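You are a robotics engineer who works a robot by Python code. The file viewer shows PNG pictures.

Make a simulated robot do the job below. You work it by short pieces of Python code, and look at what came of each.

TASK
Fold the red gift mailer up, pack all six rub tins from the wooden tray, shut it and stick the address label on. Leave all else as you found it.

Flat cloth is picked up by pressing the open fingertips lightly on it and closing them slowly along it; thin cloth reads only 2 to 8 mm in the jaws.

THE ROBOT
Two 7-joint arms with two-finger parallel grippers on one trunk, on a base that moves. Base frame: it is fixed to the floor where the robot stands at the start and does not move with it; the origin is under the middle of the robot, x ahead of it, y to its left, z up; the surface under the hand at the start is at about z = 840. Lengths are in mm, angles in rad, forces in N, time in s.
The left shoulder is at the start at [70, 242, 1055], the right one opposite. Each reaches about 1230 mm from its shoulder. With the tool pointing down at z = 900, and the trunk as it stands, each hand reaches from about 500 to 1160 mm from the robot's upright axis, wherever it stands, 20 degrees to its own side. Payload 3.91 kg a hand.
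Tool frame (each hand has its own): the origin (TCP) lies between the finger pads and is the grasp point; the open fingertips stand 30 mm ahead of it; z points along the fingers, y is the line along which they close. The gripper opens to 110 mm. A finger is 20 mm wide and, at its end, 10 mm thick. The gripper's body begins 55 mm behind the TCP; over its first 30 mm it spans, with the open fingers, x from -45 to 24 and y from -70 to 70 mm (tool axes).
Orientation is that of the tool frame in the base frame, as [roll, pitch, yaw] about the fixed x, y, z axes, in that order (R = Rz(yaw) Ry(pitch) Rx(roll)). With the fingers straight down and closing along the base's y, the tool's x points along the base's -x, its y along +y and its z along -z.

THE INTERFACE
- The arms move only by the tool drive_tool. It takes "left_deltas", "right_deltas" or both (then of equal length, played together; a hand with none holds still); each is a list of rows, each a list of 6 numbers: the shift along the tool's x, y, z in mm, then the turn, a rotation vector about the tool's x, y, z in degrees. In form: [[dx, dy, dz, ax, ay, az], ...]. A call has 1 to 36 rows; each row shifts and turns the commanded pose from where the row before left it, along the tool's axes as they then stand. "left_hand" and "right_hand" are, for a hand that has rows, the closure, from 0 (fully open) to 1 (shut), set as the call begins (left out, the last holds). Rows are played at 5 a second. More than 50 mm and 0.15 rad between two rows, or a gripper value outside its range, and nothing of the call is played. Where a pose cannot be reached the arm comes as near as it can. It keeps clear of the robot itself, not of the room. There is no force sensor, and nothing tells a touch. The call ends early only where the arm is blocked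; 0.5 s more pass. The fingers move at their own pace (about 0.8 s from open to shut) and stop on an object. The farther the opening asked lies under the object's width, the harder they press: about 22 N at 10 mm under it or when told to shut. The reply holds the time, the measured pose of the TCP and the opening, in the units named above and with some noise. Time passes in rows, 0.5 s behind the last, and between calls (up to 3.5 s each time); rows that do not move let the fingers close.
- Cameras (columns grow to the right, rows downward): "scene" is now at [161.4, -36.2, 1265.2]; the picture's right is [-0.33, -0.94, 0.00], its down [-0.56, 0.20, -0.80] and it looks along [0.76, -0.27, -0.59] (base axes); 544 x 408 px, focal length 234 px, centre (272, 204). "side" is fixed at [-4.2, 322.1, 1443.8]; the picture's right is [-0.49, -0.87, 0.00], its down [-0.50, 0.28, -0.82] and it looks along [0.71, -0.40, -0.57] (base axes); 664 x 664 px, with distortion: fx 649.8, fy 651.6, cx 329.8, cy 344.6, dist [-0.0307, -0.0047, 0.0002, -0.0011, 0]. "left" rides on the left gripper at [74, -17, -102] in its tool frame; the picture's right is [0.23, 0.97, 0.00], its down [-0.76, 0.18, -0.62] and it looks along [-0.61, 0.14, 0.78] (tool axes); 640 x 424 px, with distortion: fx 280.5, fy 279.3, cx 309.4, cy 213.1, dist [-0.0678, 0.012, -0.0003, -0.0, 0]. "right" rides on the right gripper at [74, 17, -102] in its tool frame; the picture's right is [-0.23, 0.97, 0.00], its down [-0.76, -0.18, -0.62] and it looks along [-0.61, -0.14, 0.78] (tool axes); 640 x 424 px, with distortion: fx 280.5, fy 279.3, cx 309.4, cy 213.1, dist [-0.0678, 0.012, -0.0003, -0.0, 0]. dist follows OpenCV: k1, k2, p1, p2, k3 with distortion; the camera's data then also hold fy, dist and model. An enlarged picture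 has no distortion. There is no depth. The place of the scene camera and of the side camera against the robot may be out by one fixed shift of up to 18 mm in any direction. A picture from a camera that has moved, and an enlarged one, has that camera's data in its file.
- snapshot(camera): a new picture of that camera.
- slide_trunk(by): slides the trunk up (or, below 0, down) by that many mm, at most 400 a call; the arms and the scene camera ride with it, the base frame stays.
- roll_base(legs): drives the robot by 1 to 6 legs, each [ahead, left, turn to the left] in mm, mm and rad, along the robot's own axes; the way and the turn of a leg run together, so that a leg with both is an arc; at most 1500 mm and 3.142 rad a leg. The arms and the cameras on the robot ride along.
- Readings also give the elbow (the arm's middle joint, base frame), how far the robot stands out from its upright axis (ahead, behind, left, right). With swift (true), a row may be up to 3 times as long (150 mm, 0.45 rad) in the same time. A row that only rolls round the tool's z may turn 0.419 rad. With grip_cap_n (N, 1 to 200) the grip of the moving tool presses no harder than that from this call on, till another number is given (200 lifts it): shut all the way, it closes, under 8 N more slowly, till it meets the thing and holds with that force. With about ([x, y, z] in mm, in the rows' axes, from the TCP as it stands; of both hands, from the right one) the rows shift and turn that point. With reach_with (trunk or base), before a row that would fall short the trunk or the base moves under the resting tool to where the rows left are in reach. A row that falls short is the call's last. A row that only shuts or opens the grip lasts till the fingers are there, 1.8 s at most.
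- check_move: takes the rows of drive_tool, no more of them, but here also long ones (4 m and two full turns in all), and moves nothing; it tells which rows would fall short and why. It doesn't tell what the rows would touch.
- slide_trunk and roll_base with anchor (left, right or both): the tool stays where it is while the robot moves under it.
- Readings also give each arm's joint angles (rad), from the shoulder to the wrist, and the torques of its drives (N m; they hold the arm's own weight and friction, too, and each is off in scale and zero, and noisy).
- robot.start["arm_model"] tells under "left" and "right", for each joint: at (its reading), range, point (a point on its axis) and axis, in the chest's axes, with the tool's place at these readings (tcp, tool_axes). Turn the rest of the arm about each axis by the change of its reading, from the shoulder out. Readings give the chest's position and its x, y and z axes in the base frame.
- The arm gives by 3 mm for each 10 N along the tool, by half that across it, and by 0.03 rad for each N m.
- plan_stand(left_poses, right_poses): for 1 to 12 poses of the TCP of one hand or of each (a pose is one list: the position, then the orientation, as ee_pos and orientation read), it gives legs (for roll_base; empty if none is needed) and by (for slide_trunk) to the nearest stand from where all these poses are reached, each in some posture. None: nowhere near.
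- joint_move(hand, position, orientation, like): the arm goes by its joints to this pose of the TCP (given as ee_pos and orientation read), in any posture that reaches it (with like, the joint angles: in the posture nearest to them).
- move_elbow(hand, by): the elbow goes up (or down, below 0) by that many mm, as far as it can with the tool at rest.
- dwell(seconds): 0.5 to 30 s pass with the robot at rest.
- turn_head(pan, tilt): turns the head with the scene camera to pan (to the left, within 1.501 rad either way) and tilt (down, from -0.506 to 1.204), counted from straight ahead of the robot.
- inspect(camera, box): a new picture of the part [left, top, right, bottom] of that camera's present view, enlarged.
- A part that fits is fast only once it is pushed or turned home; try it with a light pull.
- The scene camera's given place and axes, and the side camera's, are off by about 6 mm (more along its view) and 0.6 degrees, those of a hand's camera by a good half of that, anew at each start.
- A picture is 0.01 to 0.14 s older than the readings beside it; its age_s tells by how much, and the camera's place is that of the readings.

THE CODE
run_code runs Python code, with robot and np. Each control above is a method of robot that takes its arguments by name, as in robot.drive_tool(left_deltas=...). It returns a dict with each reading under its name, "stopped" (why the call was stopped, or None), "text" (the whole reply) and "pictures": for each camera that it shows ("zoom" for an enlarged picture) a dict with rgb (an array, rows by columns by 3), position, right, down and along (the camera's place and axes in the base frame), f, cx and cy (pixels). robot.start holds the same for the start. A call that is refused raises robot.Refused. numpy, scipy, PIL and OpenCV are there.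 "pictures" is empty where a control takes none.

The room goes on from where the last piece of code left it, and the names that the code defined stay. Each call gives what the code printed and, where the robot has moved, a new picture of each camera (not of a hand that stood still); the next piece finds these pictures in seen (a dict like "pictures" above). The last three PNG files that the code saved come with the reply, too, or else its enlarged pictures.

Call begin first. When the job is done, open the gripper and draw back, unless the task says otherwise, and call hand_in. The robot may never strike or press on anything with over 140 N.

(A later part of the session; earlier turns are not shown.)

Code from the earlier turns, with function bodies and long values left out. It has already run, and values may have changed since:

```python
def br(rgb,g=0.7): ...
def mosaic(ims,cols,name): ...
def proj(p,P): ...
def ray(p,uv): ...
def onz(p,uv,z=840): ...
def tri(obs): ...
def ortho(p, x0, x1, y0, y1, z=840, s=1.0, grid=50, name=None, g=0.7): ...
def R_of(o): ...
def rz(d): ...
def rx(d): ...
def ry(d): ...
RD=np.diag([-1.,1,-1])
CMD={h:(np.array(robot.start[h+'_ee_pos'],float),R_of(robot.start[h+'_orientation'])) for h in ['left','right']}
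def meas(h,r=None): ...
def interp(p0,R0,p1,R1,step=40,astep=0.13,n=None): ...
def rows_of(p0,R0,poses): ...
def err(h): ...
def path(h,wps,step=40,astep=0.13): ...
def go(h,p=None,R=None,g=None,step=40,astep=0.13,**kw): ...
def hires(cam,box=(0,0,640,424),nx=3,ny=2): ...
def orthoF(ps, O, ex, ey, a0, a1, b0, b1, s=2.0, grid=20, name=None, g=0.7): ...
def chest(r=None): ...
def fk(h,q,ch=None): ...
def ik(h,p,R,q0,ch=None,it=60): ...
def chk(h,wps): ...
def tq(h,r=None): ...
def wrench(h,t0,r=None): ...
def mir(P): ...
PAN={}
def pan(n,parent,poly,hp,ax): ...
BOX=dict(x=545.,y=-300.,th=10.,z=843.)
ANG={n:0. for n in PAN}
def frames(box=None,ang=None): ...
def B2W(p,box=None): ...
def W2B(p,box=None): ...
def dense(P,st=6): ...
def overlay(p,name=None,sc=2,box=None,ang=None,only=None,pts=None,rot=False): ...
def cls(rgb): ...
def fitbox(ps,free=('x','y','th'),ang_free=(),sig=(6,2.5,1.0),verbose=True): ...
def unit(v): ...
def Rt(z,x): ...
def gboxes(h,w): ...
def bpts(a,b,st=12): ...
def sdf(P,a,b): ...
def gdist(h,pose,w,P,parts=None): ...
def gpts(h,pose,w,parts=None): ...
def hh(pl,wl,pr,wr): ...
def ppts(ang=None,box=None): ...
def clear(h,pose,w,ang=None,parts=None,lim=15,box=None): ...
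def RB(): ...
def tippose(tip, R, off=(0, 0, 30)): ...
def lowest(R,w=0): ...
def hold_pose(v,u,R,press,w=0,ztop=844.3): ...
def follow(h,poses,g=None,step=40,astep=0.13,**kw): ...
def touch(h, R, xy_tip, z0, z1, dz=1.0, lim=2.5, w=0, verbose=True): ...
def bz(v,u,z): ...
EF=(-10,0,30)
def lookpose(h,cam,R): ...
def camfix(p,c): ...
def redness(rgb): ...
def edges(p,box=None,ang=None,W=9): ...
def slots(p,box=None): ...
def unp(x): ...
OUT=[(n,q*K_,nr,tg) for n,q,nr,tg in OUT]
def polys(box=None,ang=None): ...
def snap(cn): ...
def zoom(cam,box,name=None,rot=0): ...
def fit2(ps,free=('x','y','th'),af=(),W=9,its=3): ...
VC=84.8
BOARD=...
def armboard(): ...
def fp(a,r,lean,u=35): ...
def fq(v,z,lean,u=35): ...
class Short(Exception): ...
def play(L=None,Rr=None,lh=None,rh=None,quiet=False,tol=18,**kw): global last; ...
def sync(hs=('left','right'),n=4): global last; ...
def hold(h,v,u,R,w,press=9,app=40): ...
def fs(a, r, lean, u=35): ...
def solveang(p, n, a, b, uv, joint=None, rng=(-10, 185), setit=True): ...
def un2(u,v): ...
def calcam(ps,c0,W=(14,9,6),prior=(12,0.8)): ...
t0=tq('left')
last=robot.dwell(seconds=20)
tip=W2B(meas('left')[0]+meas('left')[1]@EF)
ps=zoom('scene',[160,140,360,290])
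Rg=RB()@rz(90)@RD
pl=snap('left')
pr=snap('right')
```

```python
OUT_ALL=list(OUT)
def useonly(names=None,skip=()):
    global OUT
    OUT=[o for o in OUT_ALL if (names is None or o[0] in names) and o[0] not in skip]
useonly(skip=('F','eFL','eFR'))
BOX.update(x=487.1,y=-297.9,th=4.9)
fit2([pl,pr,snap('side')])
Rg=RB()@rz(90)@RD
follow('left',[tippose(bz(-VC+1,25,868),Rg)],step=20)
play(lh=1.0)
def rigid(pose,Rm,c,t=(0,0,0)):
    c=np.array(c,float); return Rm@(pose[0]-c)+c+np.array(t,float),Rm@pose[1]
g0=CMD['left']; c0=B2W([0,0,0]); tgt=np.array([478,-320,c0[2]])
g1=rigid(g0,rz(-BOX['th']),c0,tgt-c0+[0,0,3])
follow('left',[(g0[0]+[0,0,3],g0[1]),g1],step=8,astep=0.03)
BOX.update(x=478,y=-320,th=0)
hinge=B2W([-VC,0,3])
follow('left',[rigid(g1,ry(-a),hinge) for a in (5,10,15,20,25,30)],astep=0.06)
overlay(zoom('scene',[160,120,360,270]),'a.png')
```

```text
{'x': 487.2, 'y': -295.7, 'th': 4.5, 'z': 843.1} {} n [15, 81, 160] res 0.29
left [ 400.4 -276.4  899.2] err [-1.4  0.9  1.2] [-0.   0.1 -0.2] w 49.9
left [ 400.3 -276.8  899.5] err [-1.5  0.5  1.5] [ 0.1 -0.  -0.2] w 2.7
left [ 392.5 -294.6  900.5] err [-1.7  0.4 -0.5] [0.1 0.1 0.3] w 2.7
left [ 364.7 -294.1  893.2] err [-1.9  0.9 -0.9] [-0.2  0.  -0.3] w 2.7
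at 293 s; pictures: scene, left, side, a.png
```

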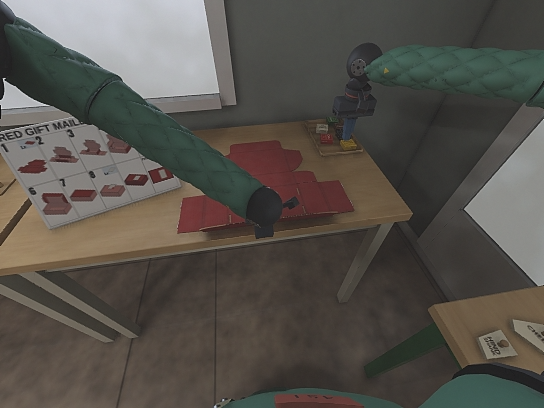

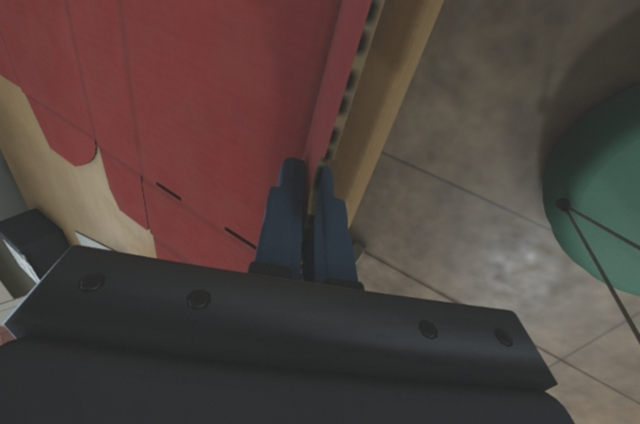

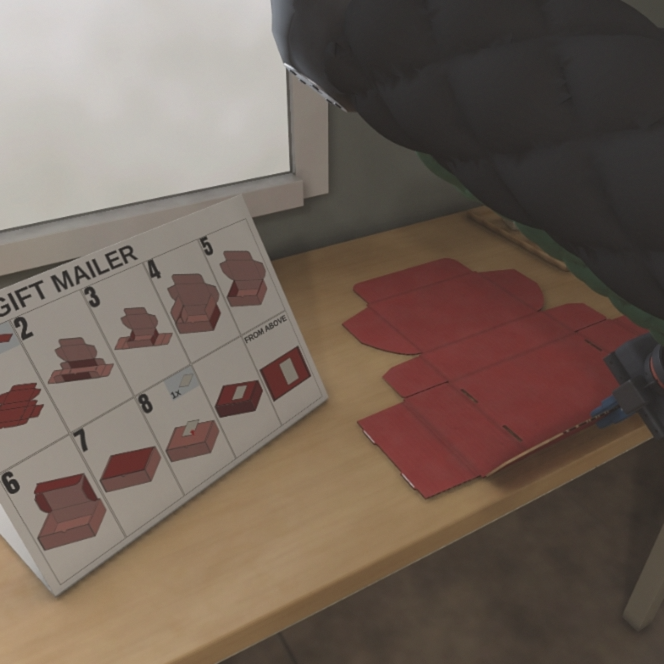

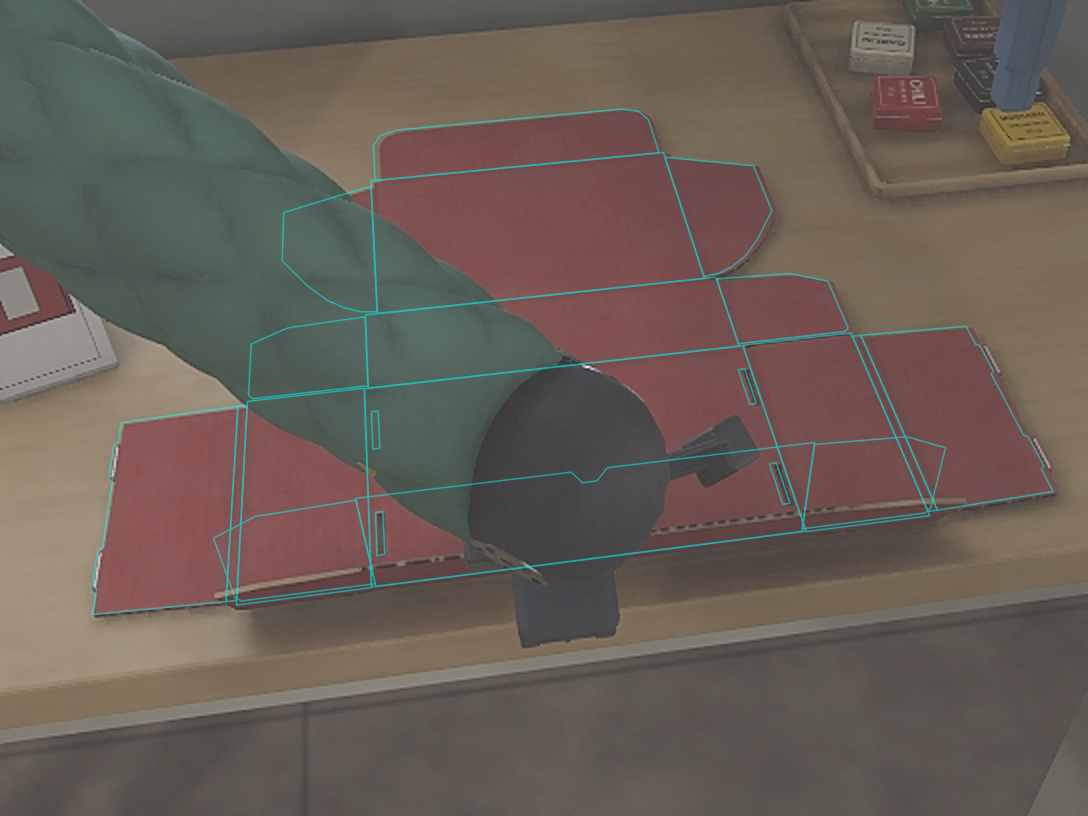

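```python
follow('left',[rigid(g1,ry(-a),hinge) for a in (20,10,0,-10,-20)]+[rigid(g1,ry(10),hinge),g1,(g1[0]-[0,0,3],g1[1])],astep=0.08)
play(lh=1-50/110)
go('left',CMD['left'][0]+[0,0,80],None)
pl=snap('left'); pr=snap('right'); psd=snap('side')
fit2([pl,pr,psd])
ps=zoom('scene',[160,120,360,270]); overlay(ps,'a.png')
def revbox(theta):
    # frames with the back wall on the table and the floor turned up by theta
    T=frames(None,{'B':theta}); hp=B2W([VC,0,0]); Q=RB()@ry(theta)@RB().T
    return {n:(Q@T[n][1]*0+0,) for n in []} or {n:(PAN[n]['pts']@T[n][0].T+T[n][1]-hp)@Q.T+hp for n in PAN}
for ul in (25,70,100):
  for hu,w_,tilt,side in [(-60,0,40,15),(-80,0,45,20),(-40,0,55,0),(-40,110,55,0)]:
    Rh=RB()@rx(side)@ry(tilt)@rz(-180)@RD
    hp_=hold_pose(115,hu,Rh,0,w_)
    g=tippose(bz(-VC,ul,868),RB()@rz(90)@RD)
    out=[]
    for th_ in (60,75,85):
        gl=rigid(g,ry(th_),B2W([VC,0,0])); P=revbox(th_)
        out.append((hh(gl,3,hp_,w_)[0],min(gdist('right',hp_,w_,P[n])[0] for n in ('base','F','eFR','SR'))))
    print(ul,hu,w_,tilt,side,out,round(gpts('right',hp_,w_,('cam','body','body2'))[:,2].min()))
```

```text
left [ 393.  -293.7  898.2] err [-1.2  1.3  0.2] [-0.2 -0.  -0.2] w 2.7
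left [ 392.4 -295.   896.1] err [-1.8  0.  -1.9] [-0.1 -0.  -0.2] w 49.5
left [ 392.6 -294.7  976.4] err [-1.6  0.3 -1.6] [-0.1 -0.  -0.2] w 49.5
{'x': 476.7, 'y': -321.6, 'th': -0.1, 'z': 843.1} {} n [14, 87, 159] res 0.31
25 -60 0 40 15 [(11.3, 26.4), (-24.2, 25.5), (-29.3, 24.0)] 859
25 -80 0 45 20 [(24.8, 27.4), (-17.5, 26.1), (-16.1, 24.6)] 843
25 -40 0 55 0 [(42.1, 30.1), (-18.9, 28.3), (-30.2, 25.9)] 830
25 -40 110 55 0 [(42.1, 30.1), (-18.9, 28.3), (-30.2, 25.9)] 830
70 -60 0 40 15 [(15.1, 26.4), (-7.9, 25.5), (-14.0, 24.0)] 859
70 -80 0 45 20 [(36.6, 27.4), (17.6, 26.1), (11.1, 24.6)] 843
70 -40 0 55 0 [(42.6, 30.1), (6.5, 28.3), (-23.1, 25.9)] 830
70 -40 110 55 0 [(42.6, 30.1), (6.5, 28.3), (-23.1, 25.9)] 830
100 -60 0 40 15 [(28.5, 26.4), (16.7, 25.5), (11.4, 24.0)] 859
100 -80 0 45 20 [(57.3, 27.4), (45.4, 26.1), (38.7, 24.6)] 843
100 -40 0 55 0 [(55.6, 30.1), (7.7, 28.3), (-15.4, 25.9)] 830
100 -40 110 55 0 [(55.6, 30.1), (7.7, 28.3), (-15.4, 25.9)] 830
at 300 s; pictures: scene, left, side, a.png
```

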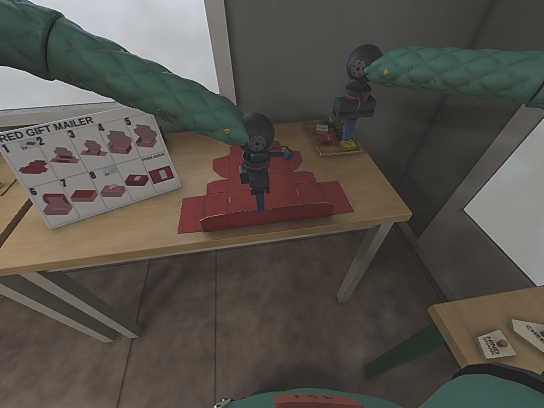

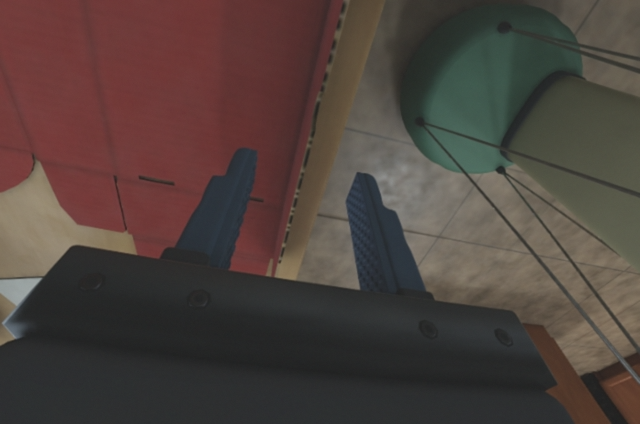

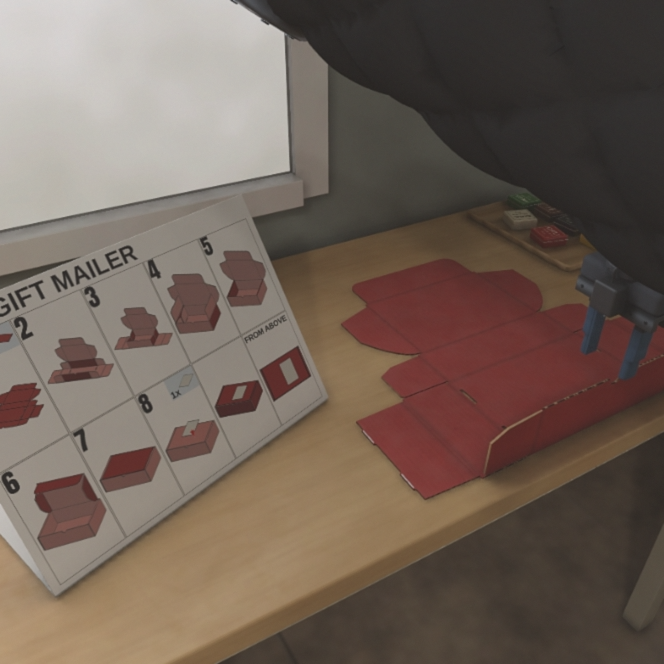

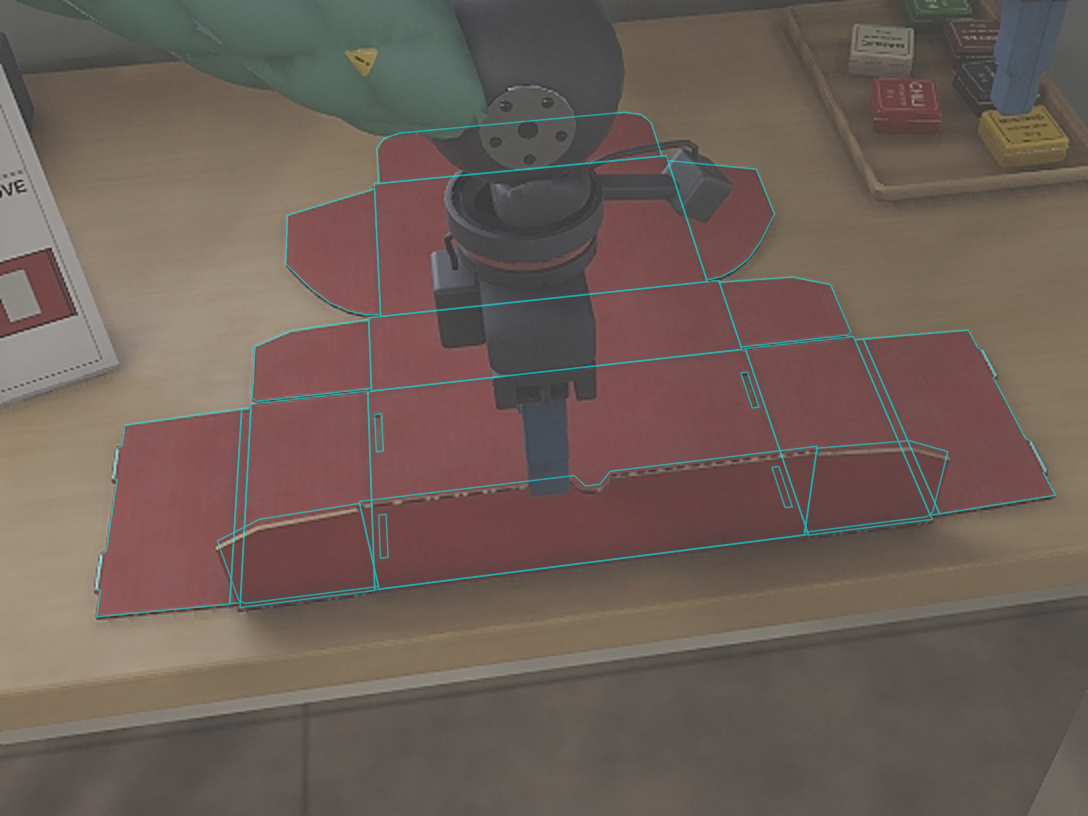

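```python
ANG['F']=88
Rg=RB()@rx(-30)@rz(90)@RD
print(Rg[:,2])
g0=tippose(bz(-VC-1,55,843+38),Rg)
def rev(th_,lag):
    hp=B2W([VC,0,0]); fh=B2W([-VC,0,0])
    return rigid(rigid(g0,ry(-lag),fh),ry(th_),hp)
seq=[rev(t,t*0.22) for t in np.arange(0,91,15)]
Rh=RB()@rx(15)@ry(40)@rz(-180)@RD
hp_=hold_pose(116,-55,Rh,0,0)
print([hh(s,3,hp_,0) for s in seq]); print([gdist('left',s,3,BOARD)[0] for s in seq])
chk('left',[(g0[0]+[0,0,80],Rg),g0]+seq)
chk('right',[([650,-450,1050],rz(-90)@RD),([650,-420,1000],rz(-180)@RD),hold_pose(116,-55,Rh,-60,0),hp_])
q=last['left_joint angles']
for s in [g0]+seq:
    q,e=ik('left',*s,q); pts=fk('left',q)[3]; print(np.round(q,2),round(e,3),np.round(pts[3]),round(min(np.linalg.norm(BOARD-(pts[3]+(pts[5]-pts[3])*k),axis=1).min() for k in np.linspace(0,1,15))))
```

```text
[-0.00109655 -0.4999988  -0.8660254 ]
[(173.2, 'body'), (151.7, 'body'), (130.8, 'body'), (110.5, 'cam'), (78.7, 'cam'), (73.5, 'cam'), (71.1, 'cam')]
[245.6, 235.7, 213.9, 166.9, 123.3, 104.5, 111.1]
left every row is in reach
right every row is in reach
[ 1.72  0.62 -2.14  2.08 -1.59  0.57 -0.2 ] 0.001 [ 303.  277. 1306.] 344
[ 1.72  0.62 -2.14  2.08 -1.59  0.57 -0.2 ] 0.001 [ 303.  277. 1306.] 344
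[ 1.72  0.63 -2.05  1.99 -1.17  0.73 -0.45] 0.0 [ 301.  280. 1309.] 321
[ 1.7   0.62 -1.96  1.85 -0.89  0.94 -0.56] 0.0 [ 306.  273. 1300.] 288
[ 1.67  0.57 -1.9   1.69 -0.69  1.15 -0.61] 0.001 [ 319.  253. 1289.] 247
[ 1.63  0.5  -1.87  1.49 -0.53  1.37 -0.62] 0.0 [ 337.  219. 1275.] 203
[ 1.59  0.41 -1.86  1.25 -0.39  1.58 -0.6 ] 0.0 [ 357.  173. 1252.] 162
[ 1.52  0.29 -1.85  0.97 -0.26  1.82 -0.55] 0.0 [ 373.  112. 1220.] 131
at 300 s; pictures: scene, side
```

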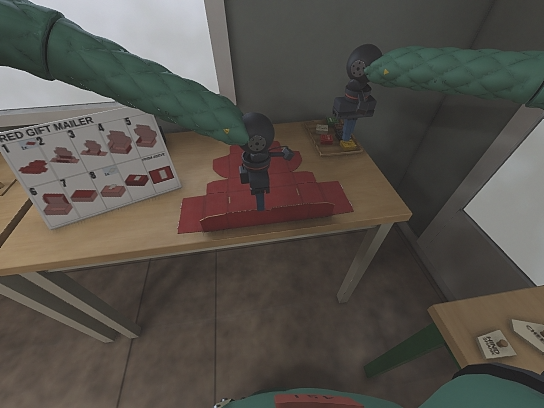

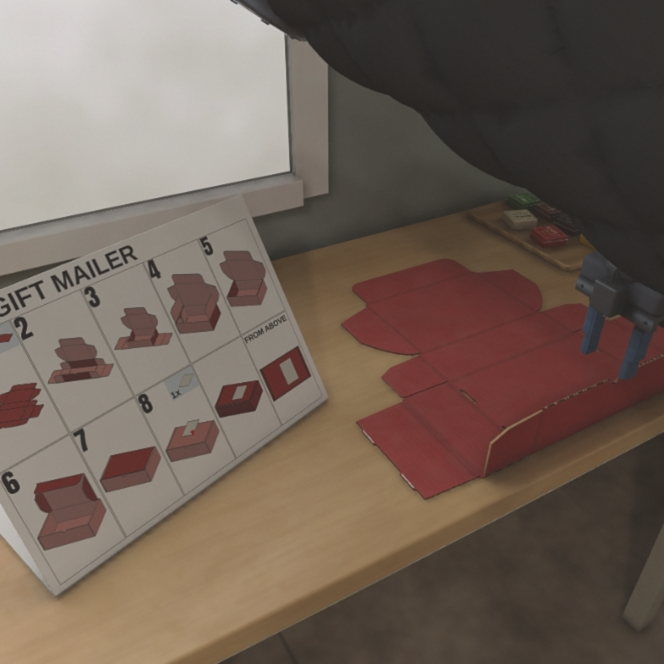

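```python
follow('left',[(g0[0]-Rg[:,2]*70,Rg)],g=1-40/110)
follow('right',[([650,-450,1050],rz(-90)@RD),([650,-420,1000],rz(-180)@RD),hold_pose(116,-55,Rh,-60,0)])
hold('right',116,-55,Rh,0,press=8,app=25)
follow('left',[g0],step=15)
play(lh=1.0)
t0=tq('left')
follow('left',[rev(t,t*0.22) for t in np.arange(3,46,3)]); print(wrench('left',t0))
zoom('scene',[160,100,360,250],'a.png')
```

```text
left [ 389.4 -217.   967.3] err [-1.7 -0.6 -0.3] [-0.  -0.2 -0.2] w 39.6
right [ 610.3 -383.6  934.7] err [-1.5 -0.7 -0.6] [ 0.1  0.1 -0.2] w 0.3
right [ 612.7 -384.4  871.5] err [ 0.9 -1.5  4.2] [ 0.2  0.  -0.1] w 0.3
hold force [ 0.2 -0.1  9.3]
left [ 389.7 -251.6  906.4] err [-1.3 -0.2 -0.6] [-0.  -0.2 -0.2] w 39.6
left [ 391.4 -250.9  905.4] err [ 0.4  0.5 -1.6] [-0.1 -0.5 -0. ] w 2.6
left [ 477.4 -250.5 1014. ] err [-0.2  0.9 -1.8] [ 0.1 -0.5 -0. ] w 2.6
[ -4.4  -5.6 -13.2]
at 318 s; pictures: scene, right, left, side, a.png
```

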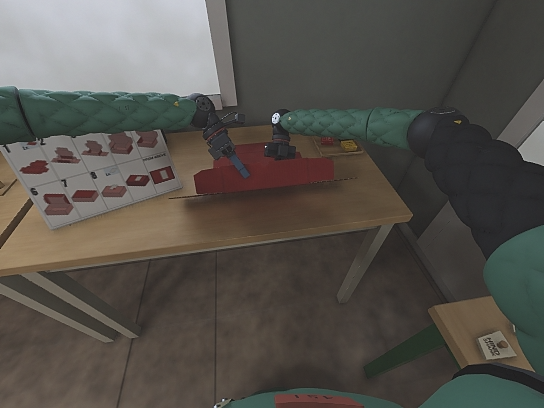

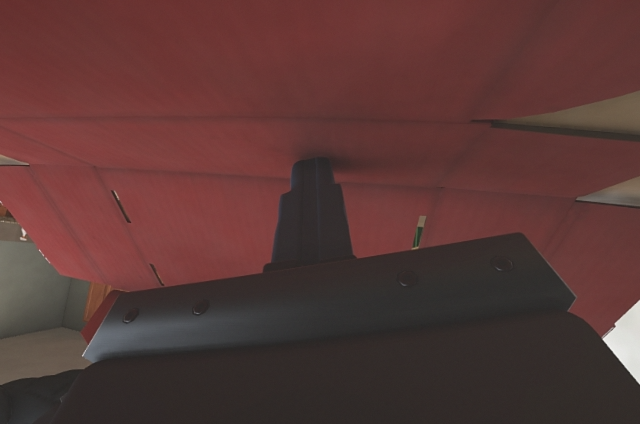

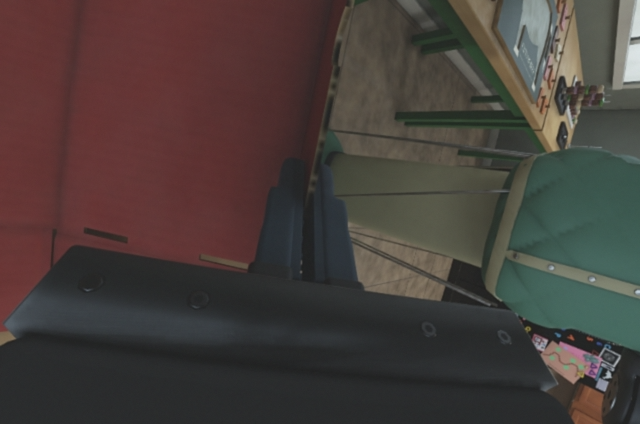

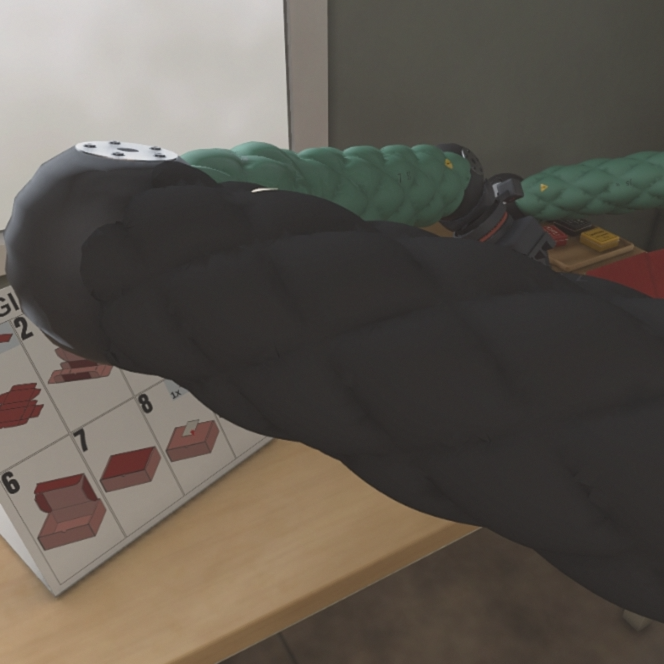

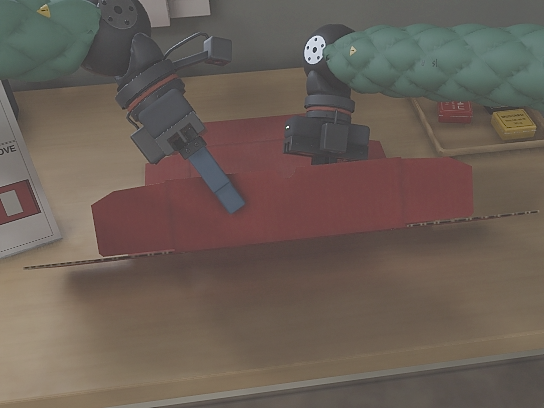

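```python
follow('right',[hold_pose(116,-55,Rh,11,0)],step=2)
print(armboard())
for t0_,t1_ in [(48,66),(69,81),(84,93)]:
    follow('left',[rev(t,t*0.22) for t in np.arange(t0_,t1_+1,3)]); ab=armboard(); print(ab,last['left_joint angles'])
    if ab[0]<55: break
zoom('scene',[160,90,360,240],'a.png')
```

```text
right [ 610.9 -383.1  872.3] err [-0.9 -0.2  8. ] [0.4 0.7 0. ] w 0.3
(187, array([ 313.3,  263.5, 1277.8]))
left [ 542.3 -250.5 1037. ] err [ 0.3  0.9 -1.5] [ 0.3 -0.5 -0.4] w 2.6
(125, array([ 339.7,  212.5, 1256.9])) [1.599, 0.485, -1.81, 1.428, -0.518, 1.452, -0.576]
left [ 590.  -250.1 1037.7] err [-1.6  1.3 -2.5] [-0.3 -0.3 -0.5] w 2.9
(86, array([ 358.1,  164.7, 1235.2])) [1.552, 0.389, -1.803, 1.19, -0.377, 1.662, -0.559]
left [ 629.1 -252.  1030.9] err [-2.  -0.6 -1.5] [-0.7 -0.3 -0.8] w 3.7
(65, array([ 370.2,  115.1, 1206.5])) [1.496, 0.291, -1.784, 0.962, -0.286, 1.848, -0.513]
at 323 s; pictures: scene, right, left, side, a.png
```

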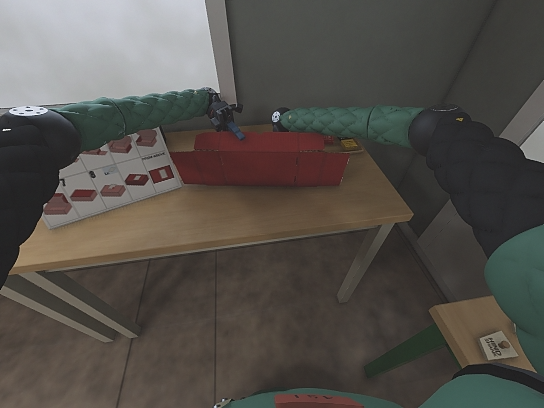

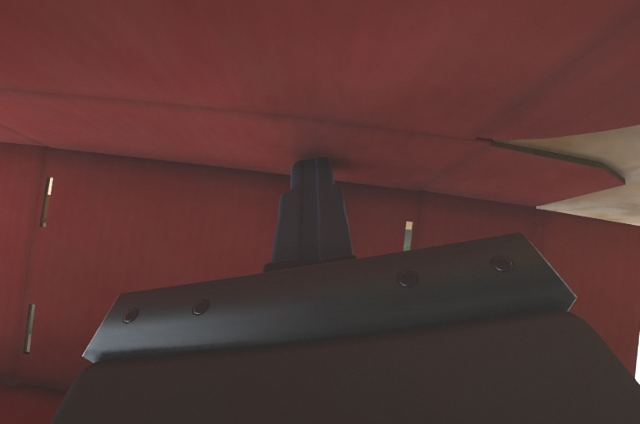

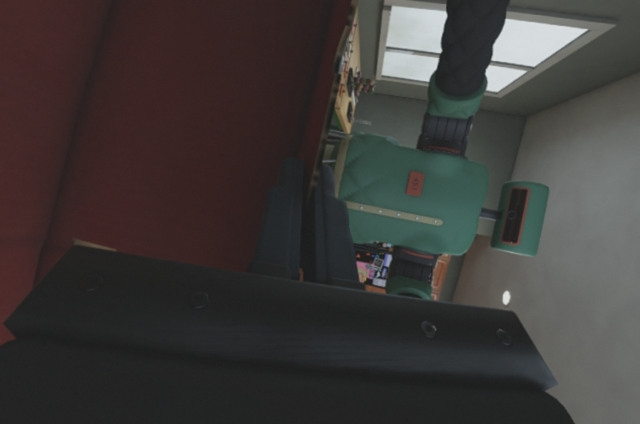

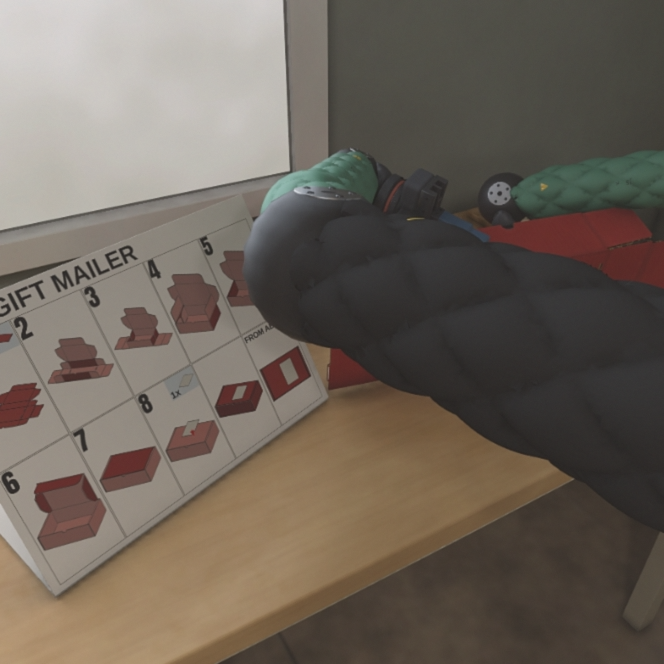

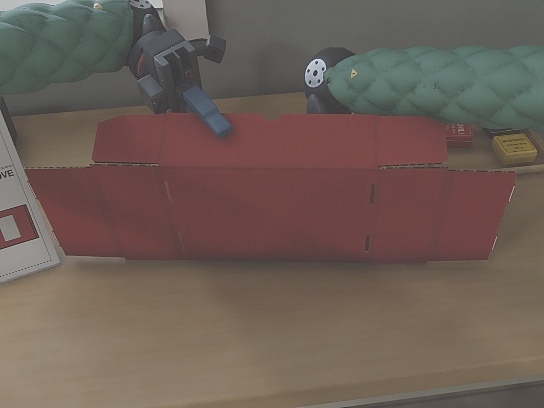

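```python
ps=zoom('scene',[160,90,360,240]); psd=zoom('side',[290,320,410,420],'a.png')
print([np.round(onz(ps,uv,841),1) for uv in [(127,259),(428,262),(61,265)]])
print([np.round(onz(ps,uv,845),1) for uv in [(65,255),(490,259)]])
pr=snap('right'); print([np.round(onz(pr,uv,843),1) for uv in [(48,147),(425,190),(490,140)]])
```

```text
[array([ 612.7, -111.4,  841. ]), array([ 539.2, -522.6,  841. ]), array([615.1, -21.6, 841. ])]
[array([630.5, -26.6, 845. ]), array([ 527.2, -606.6,  845. ])]
[array([ 600.3, -182.3,  843. ]), array([ 555.5, -443.5,  843. ]), array([ 631.3, -452.2,  843. ])]
at 323 s; pictures: a.png
```

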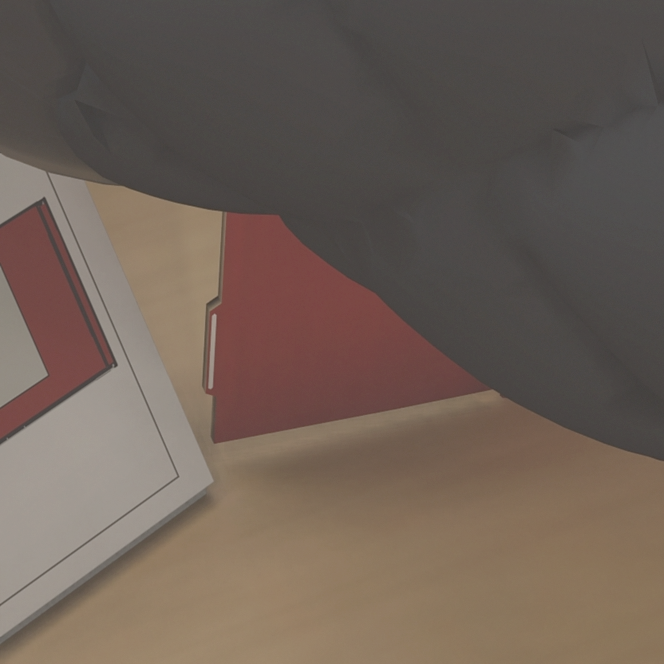

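```python
follow('left',[rev(t,t*0.22) for t in np.arange(90,53,-3)])
ps=zoom('scene',[160,90,360,240],'a.png')
```

```text
left [ 504.3 -251.3 1028.8] err [0.3 0.1 0.5] [-0.6 -0.5  0.2] w 3.1
at 326 s; pictures: scene, right, left, side, a.png
```

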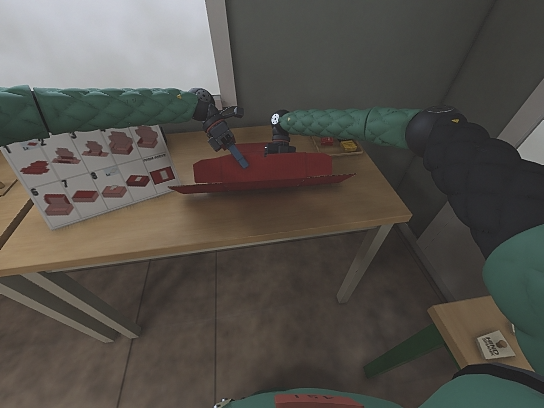

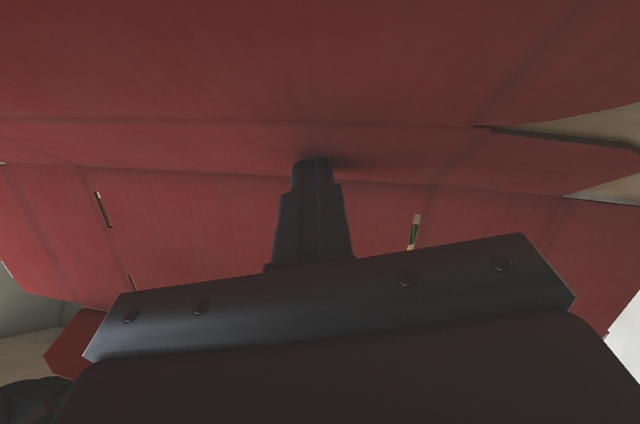

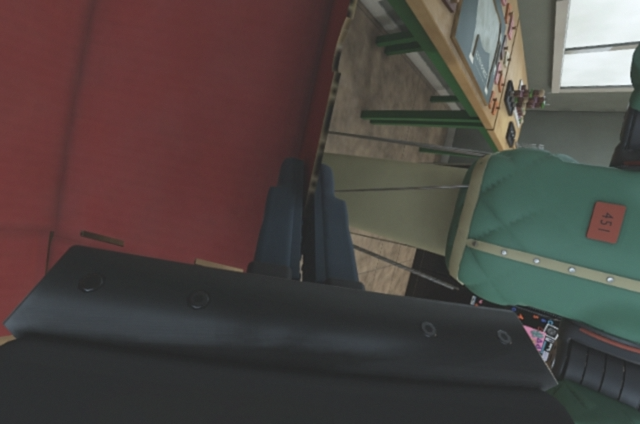

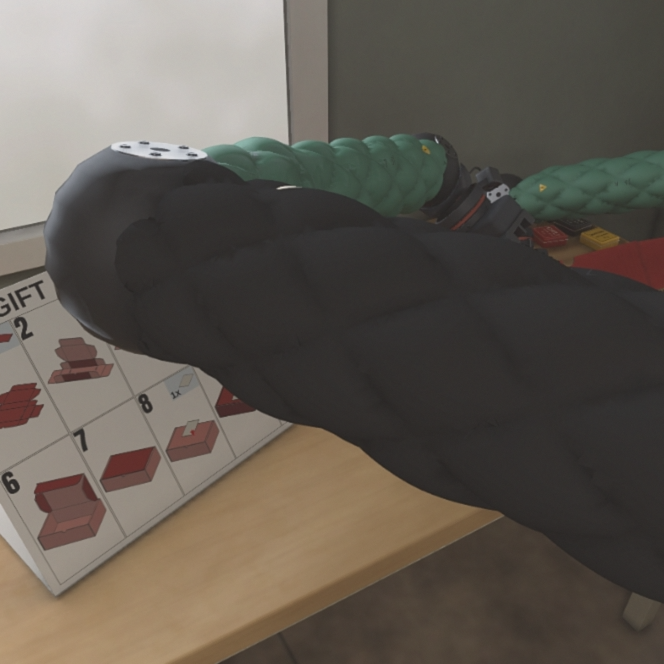

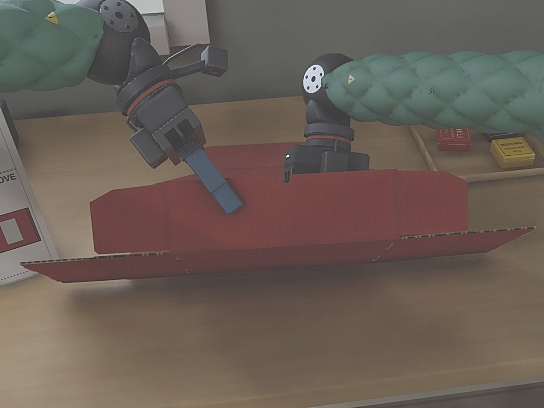

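```python
p,R=CMD['right']
follow('right',[(p+[15,-5,40],R),([720,-560,1020],rz(-180)@RD),([640,-680,1060],rz(-90)@RD)])
follow('left',[rev(t,t*0.22) for t in np.arange(51,-1,-3)])
ANG['B']=50
ps=zoom('scene',[160,90,360,240]); overlay(ps,'a.png')
```

```text
right [ 637.8 -682.3 1060.5] err [-2.2 -2.3  0.5] [ 0.  -0.3  0.2] w 0.3
left [ 390.1 -252.4  907.8] err [-0.9 -1.   0.8] [-0.6 -0.1  0.1] w 2.6
at 336 s; pictures: scene, right, left, side, a.png
```

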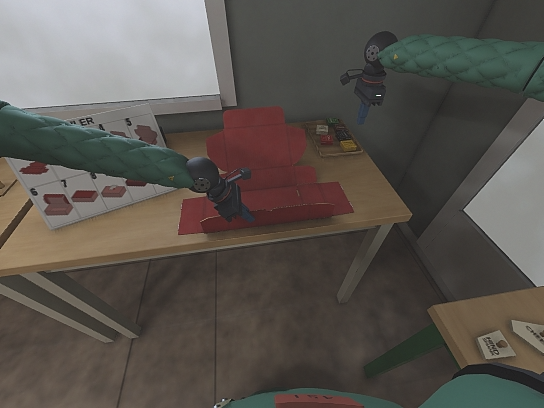

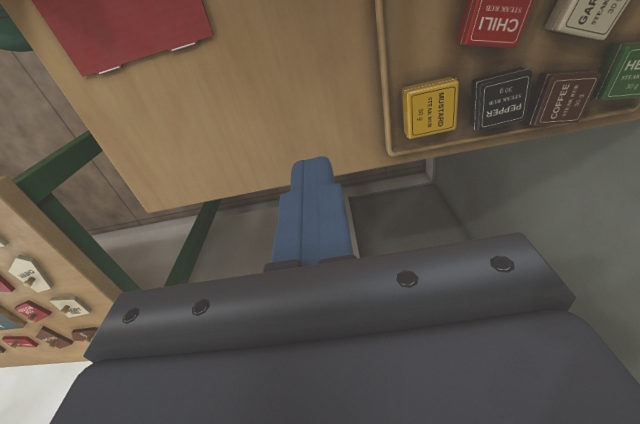

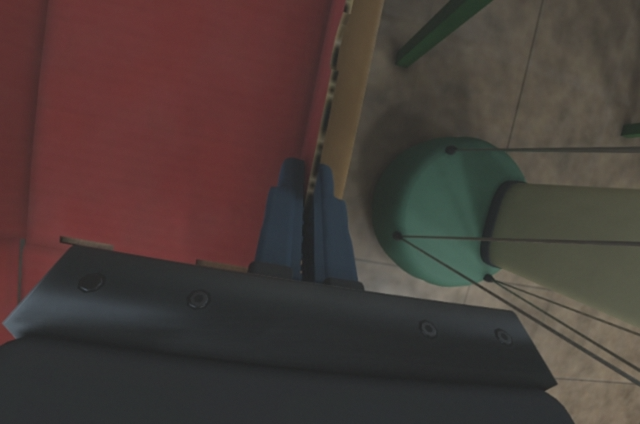

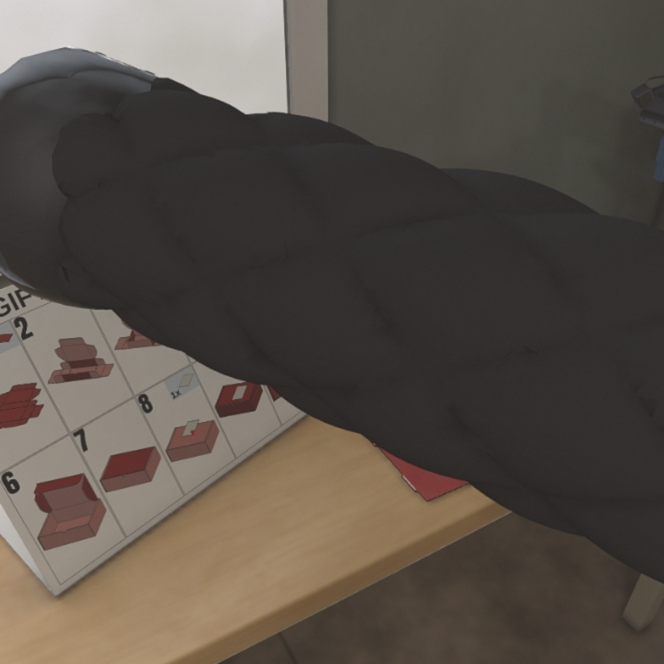

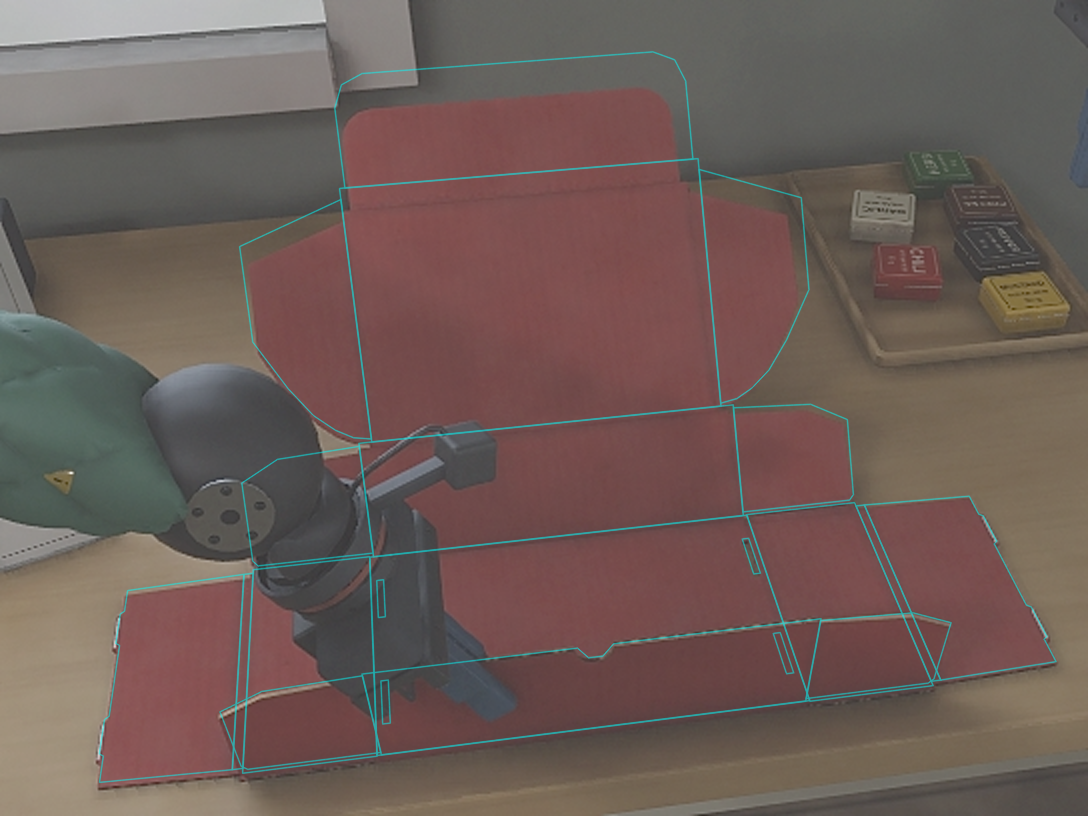

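```python
play(lh=1-40/110)
p,R=CMD['left']; follow('left',[(p-R[:,2]*70,R),([380,-150,1050],RD)])
go('right',[620,-720,1000],rz(60)@ry(-20)@RD@rz(0)) if False else None
pl=snap('left'); ps=zoom('scene',[160,90,360,240]); psd=snap('side')
useonly(['SL','SR','TL','TR','IL','IR']); fit2([pl,ps,psd])
ANG.update(B=46,lid=-8,tuck=-2)
overlay(ps,'a.png'); overlay(pl,'b.png',rot=True)
def pushR(psi,e,roll=0):
    d=np.array([np.sin(np.radians(psi))*np.cos(np.radians(e)),-np.cos(np.radians(psi))*np.cos(np.radians(e)),np.sin(np.radians(e))])
    return RB()@Rt(-d,[0,0,1])@rz(roll)
TIPC=np.array([(sx*9,sy*9,30) for sx in (1,-1) for sy in (1,-1)],float)
def touchpose(pt,nrm,R):
    # the tip corner that leads against the outer normal nrm lies at pt
    C=TIPC@R.T; k=np.argmin(C@nrm); cen=R@[0,0,30.]
    return np.array(pt)-cen-nrm*((C[k]-cen)@nrm),R
def bpush(a,r,u,R):
    dv=np.array([np.cos(np.radians(a)),0,np.sin(np.radians(a))]); n=np.array([np.sin(np.radians(a)),0,-np.cos(np.radians(a))])
    return touchpose(B2W(np.array([VC,u,-1.])+dv*r+n*1.5),RB()@n,R)
for u_,psi,e in [(-105,35,15),(-100,45,12),(-90,50,12),(-110,25,18)]:
    out=[]
    for a,l in [(42,-10),(60,-8),(90,0),(120,6),(141,10)]:
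        ps_=bpush(a,60,u_,pushR(psi,e)); d=clear('right',ps_,0,{'B':a,'lid':l},parts=('body','body2','cam','wrist'),lim=999); k=min(d,key=lambda n:d[n][0])
        out.append((k,d[k],round(gpts('right',ps_,0)[:,2].min())))
    print(u_,psi,e,out)
```

```text
left [ 390.4 -252.4  904.7] err [-0.6 -1.  -2.3] [ 0.1 -0.1 -0.1] w 39.6
left [ 378.6 -150.  1048.1] err [-1.4  0.  -1.9] [0.  0.1 0.1] w 39.6
{'x': 473.8, 'y': -321.3, 'th': -0.0, 'z': 843.1} {} n [24, 72, 37] res 0.37
-105 35 15 [('DR', (-5.6, 'cam'), 851), ('DR', (-21.6, 'cam'), 866), ('eBR', (9.1, 'body'), 881), ('eBR', (8.6, 'body'), 878), ('eBR', (3.7, 'body'), 868)]
-100 45 12 [('DR', (-18.0, 'cam'), 846), ('DR', (-10.5, 'cam'), 861), ('eBR', (19.9, 'body'), 876), ('eBR', (12.2, 'body'), 873), ('eBR', (3.8, 'body'), 862)]
-90 50 12 [('DR', (-20.3, 'cam'), 846), ('DR', (-7.1, 'cam'), 862), ('eBR', (27.9, 'body'), 876), ('eBR', (17.7, 'body'), 873), ('eBR', (6.6, 'body'), 862)]
-110 25 18 [('DR', (-2.0, 'body'), 855), ('DR', (-16.1, 'cam'), 871), ('eBR', (4.8, 'body'), 886), ('eBR', (6.0, 'body'), 883), ('eBR', (4.6, 'body'), 873)]
at 340 s; pictures: scene, left, side, a.png, b.png
```

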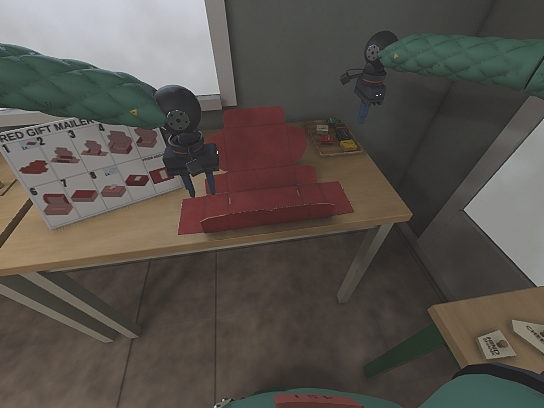

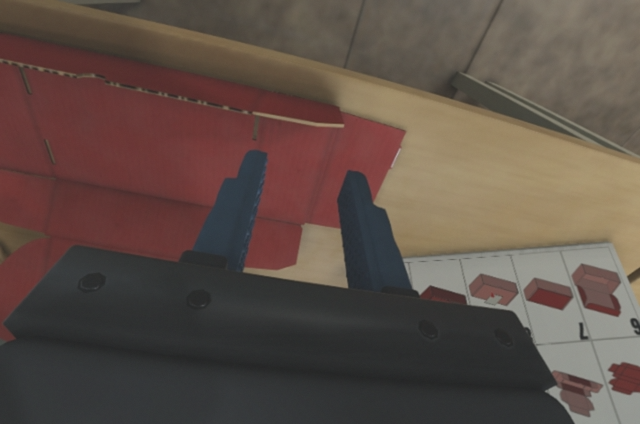

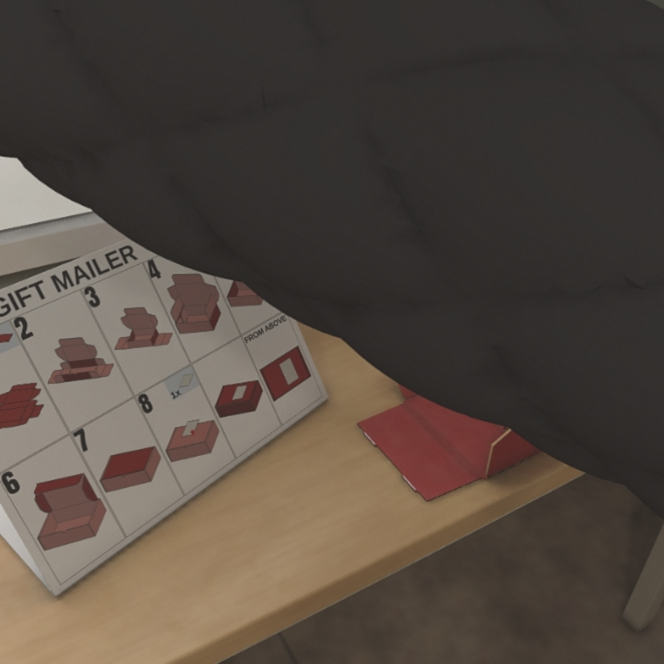

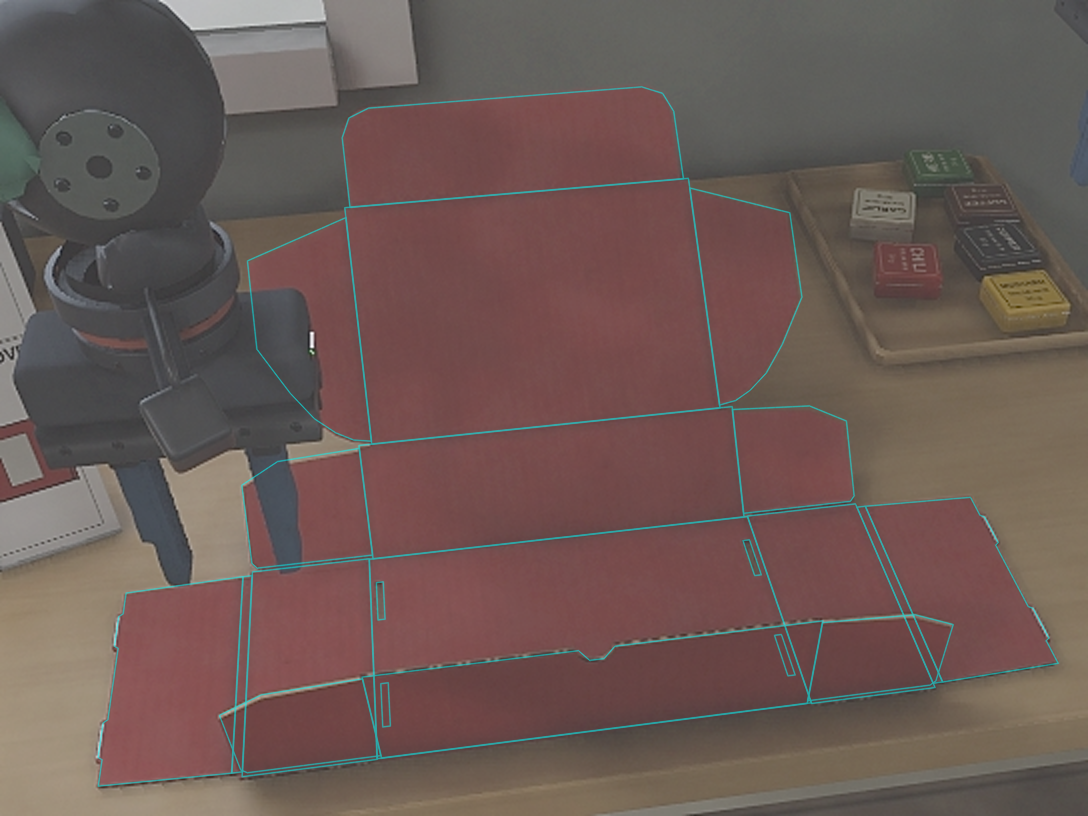

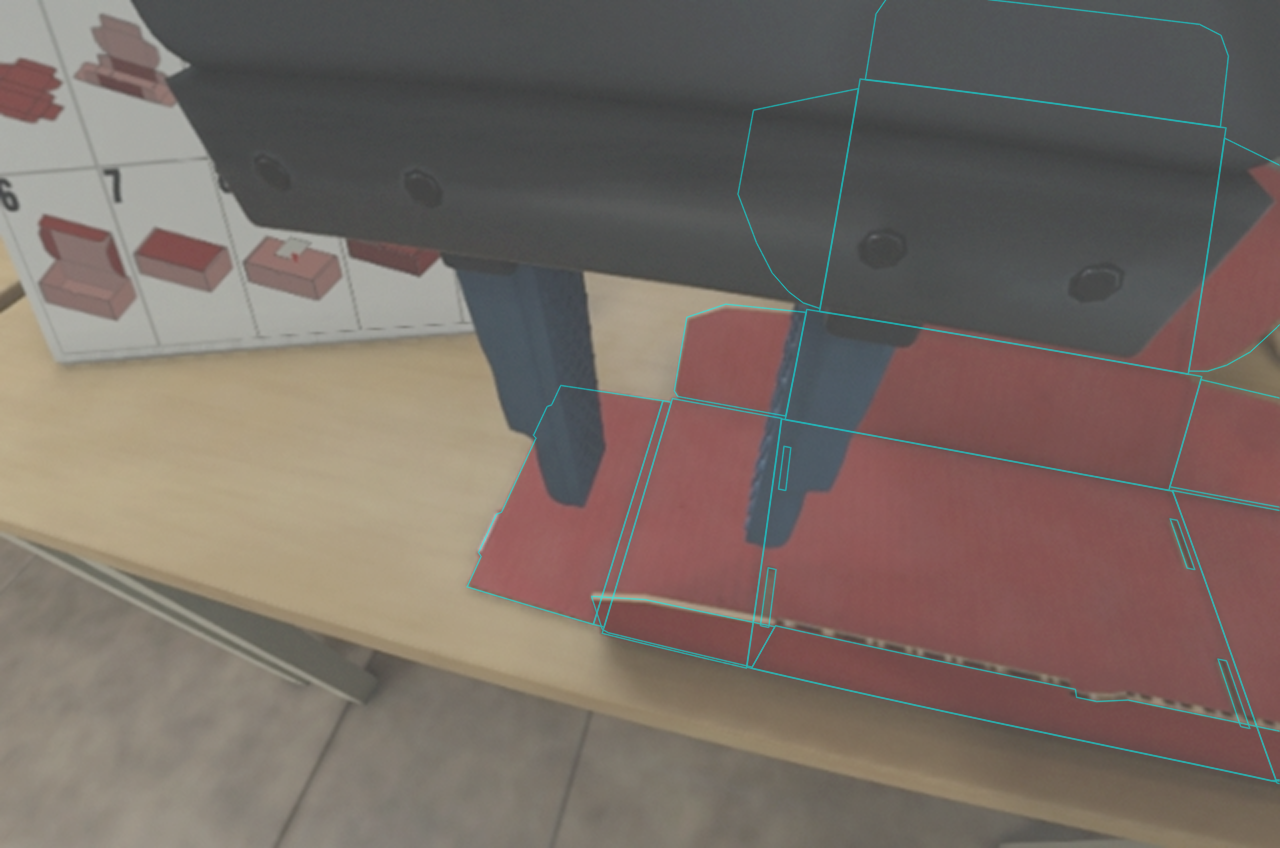

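```python
TRAY=bpts(np.array([715,-800,840.]),np.array([1035,-590,880.]),15)
def rep(h,pose,w,ang,parts=('body','body2','cam','wrist')):
    d=clear(h,pose,w,ang,parts=parts,lim=999); k=min(d,key=lambda n:d[n][0])
    return k,d[k],round(gpts(h,pose,w,parts)[:,2].min()),gdist(h,pose,w,TRAY)[0]
for u_,psi,e,roll in [(-120,12,15,0),(-118,20,15,0),(-115,25,15,-25),(-115,25,15,25)]:
    print(u_,psi,e,roll,[rep('right',bpush(a,r,u_,pushR(psi,e,roll)),0,{'B':a,'lid':l}) for a,l,r in [(42,-9,66),(60,-7,66),(80,-2,66),(108,4,66)]])
for v,tilt in [(15,20),(0,20),(0,28)]:
    hp_=hold_pose(v,-35,RB()@ry(-tilt)@RD,0,110)
    print(v,tilt,[rep('left',hp_,110,{'B':a,'lid':4}) for a in (100,110,118)],clear('left',hp_,110,{'B':90},lim=25))
```

```text
-120 12 15 0 [('eBR', (2.9, 'body'), 854, -6.7), ('eBR', (4.4, 'body'), 871, 9.7), ('eBR', (5.4, 'body'), 883, 34.3), ('eBR', (6.0, 'body'), 887, 64.4)]
-118 20 15 0 [('DR', (5.3, 'body'), 854, -3.2), ('DR', (-3.7, 'cam'), 871, 10.7), ('eBR', (8.5, 'body'), 884, 25.4), ('eBR', (8.4, 'body'), 887, 47.5)]
-115 25 15 -25 [('DR', (-6.6, 'body'), 830, 2.6), ('DR', (2.9, 'cam'), 846, 22.1), ('DR', (9.3, 'cam'), 858, 42.5), ('eBR', (9.1, 'body'), 861, 62.2)]
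-115 25 15 25 [('DR', (-12.6, 'cam'), 829, -12.2), ('DR', (-7.1, 'cam'), 847, 4.9), ('eBR', (9.4, 'body'), 858, 18.5), ('eBR', (10.3, 'body'), 862, 45.5)]
15 20 [('F', (12.7, 'cam'), 919, 274.8), ('tuck', (2.5, 'wrist'), 919, 274.8), ('tuck', (-33.4, 'wrist'), 919, 274.8)] {'base': (2.0, 'f-'), 'F': (12.7, 'cam')}
0 20 [('F', (17.8, 'cam'), 919, 286.6), ('tuck', (16.3, 'wrist'), 919, 286.6), ('tuck', (-22.7, 'wrist'), 919, 286.6)] {'base': (3.0, 'f+'), 'F': (17.8, 'cam')}
0 28 [('F', (11.9, 'cam'), 900, 287.3), ('F', (11.9, 'cam'), 900, 287.3), ('tuck', (10.1, 'wrist'), 900, 287.3)] {'base': (3.3, 'f+'), 'F': (11.9, 'cam')}
at 340 s; pictures: none, as the robot has not moved
```

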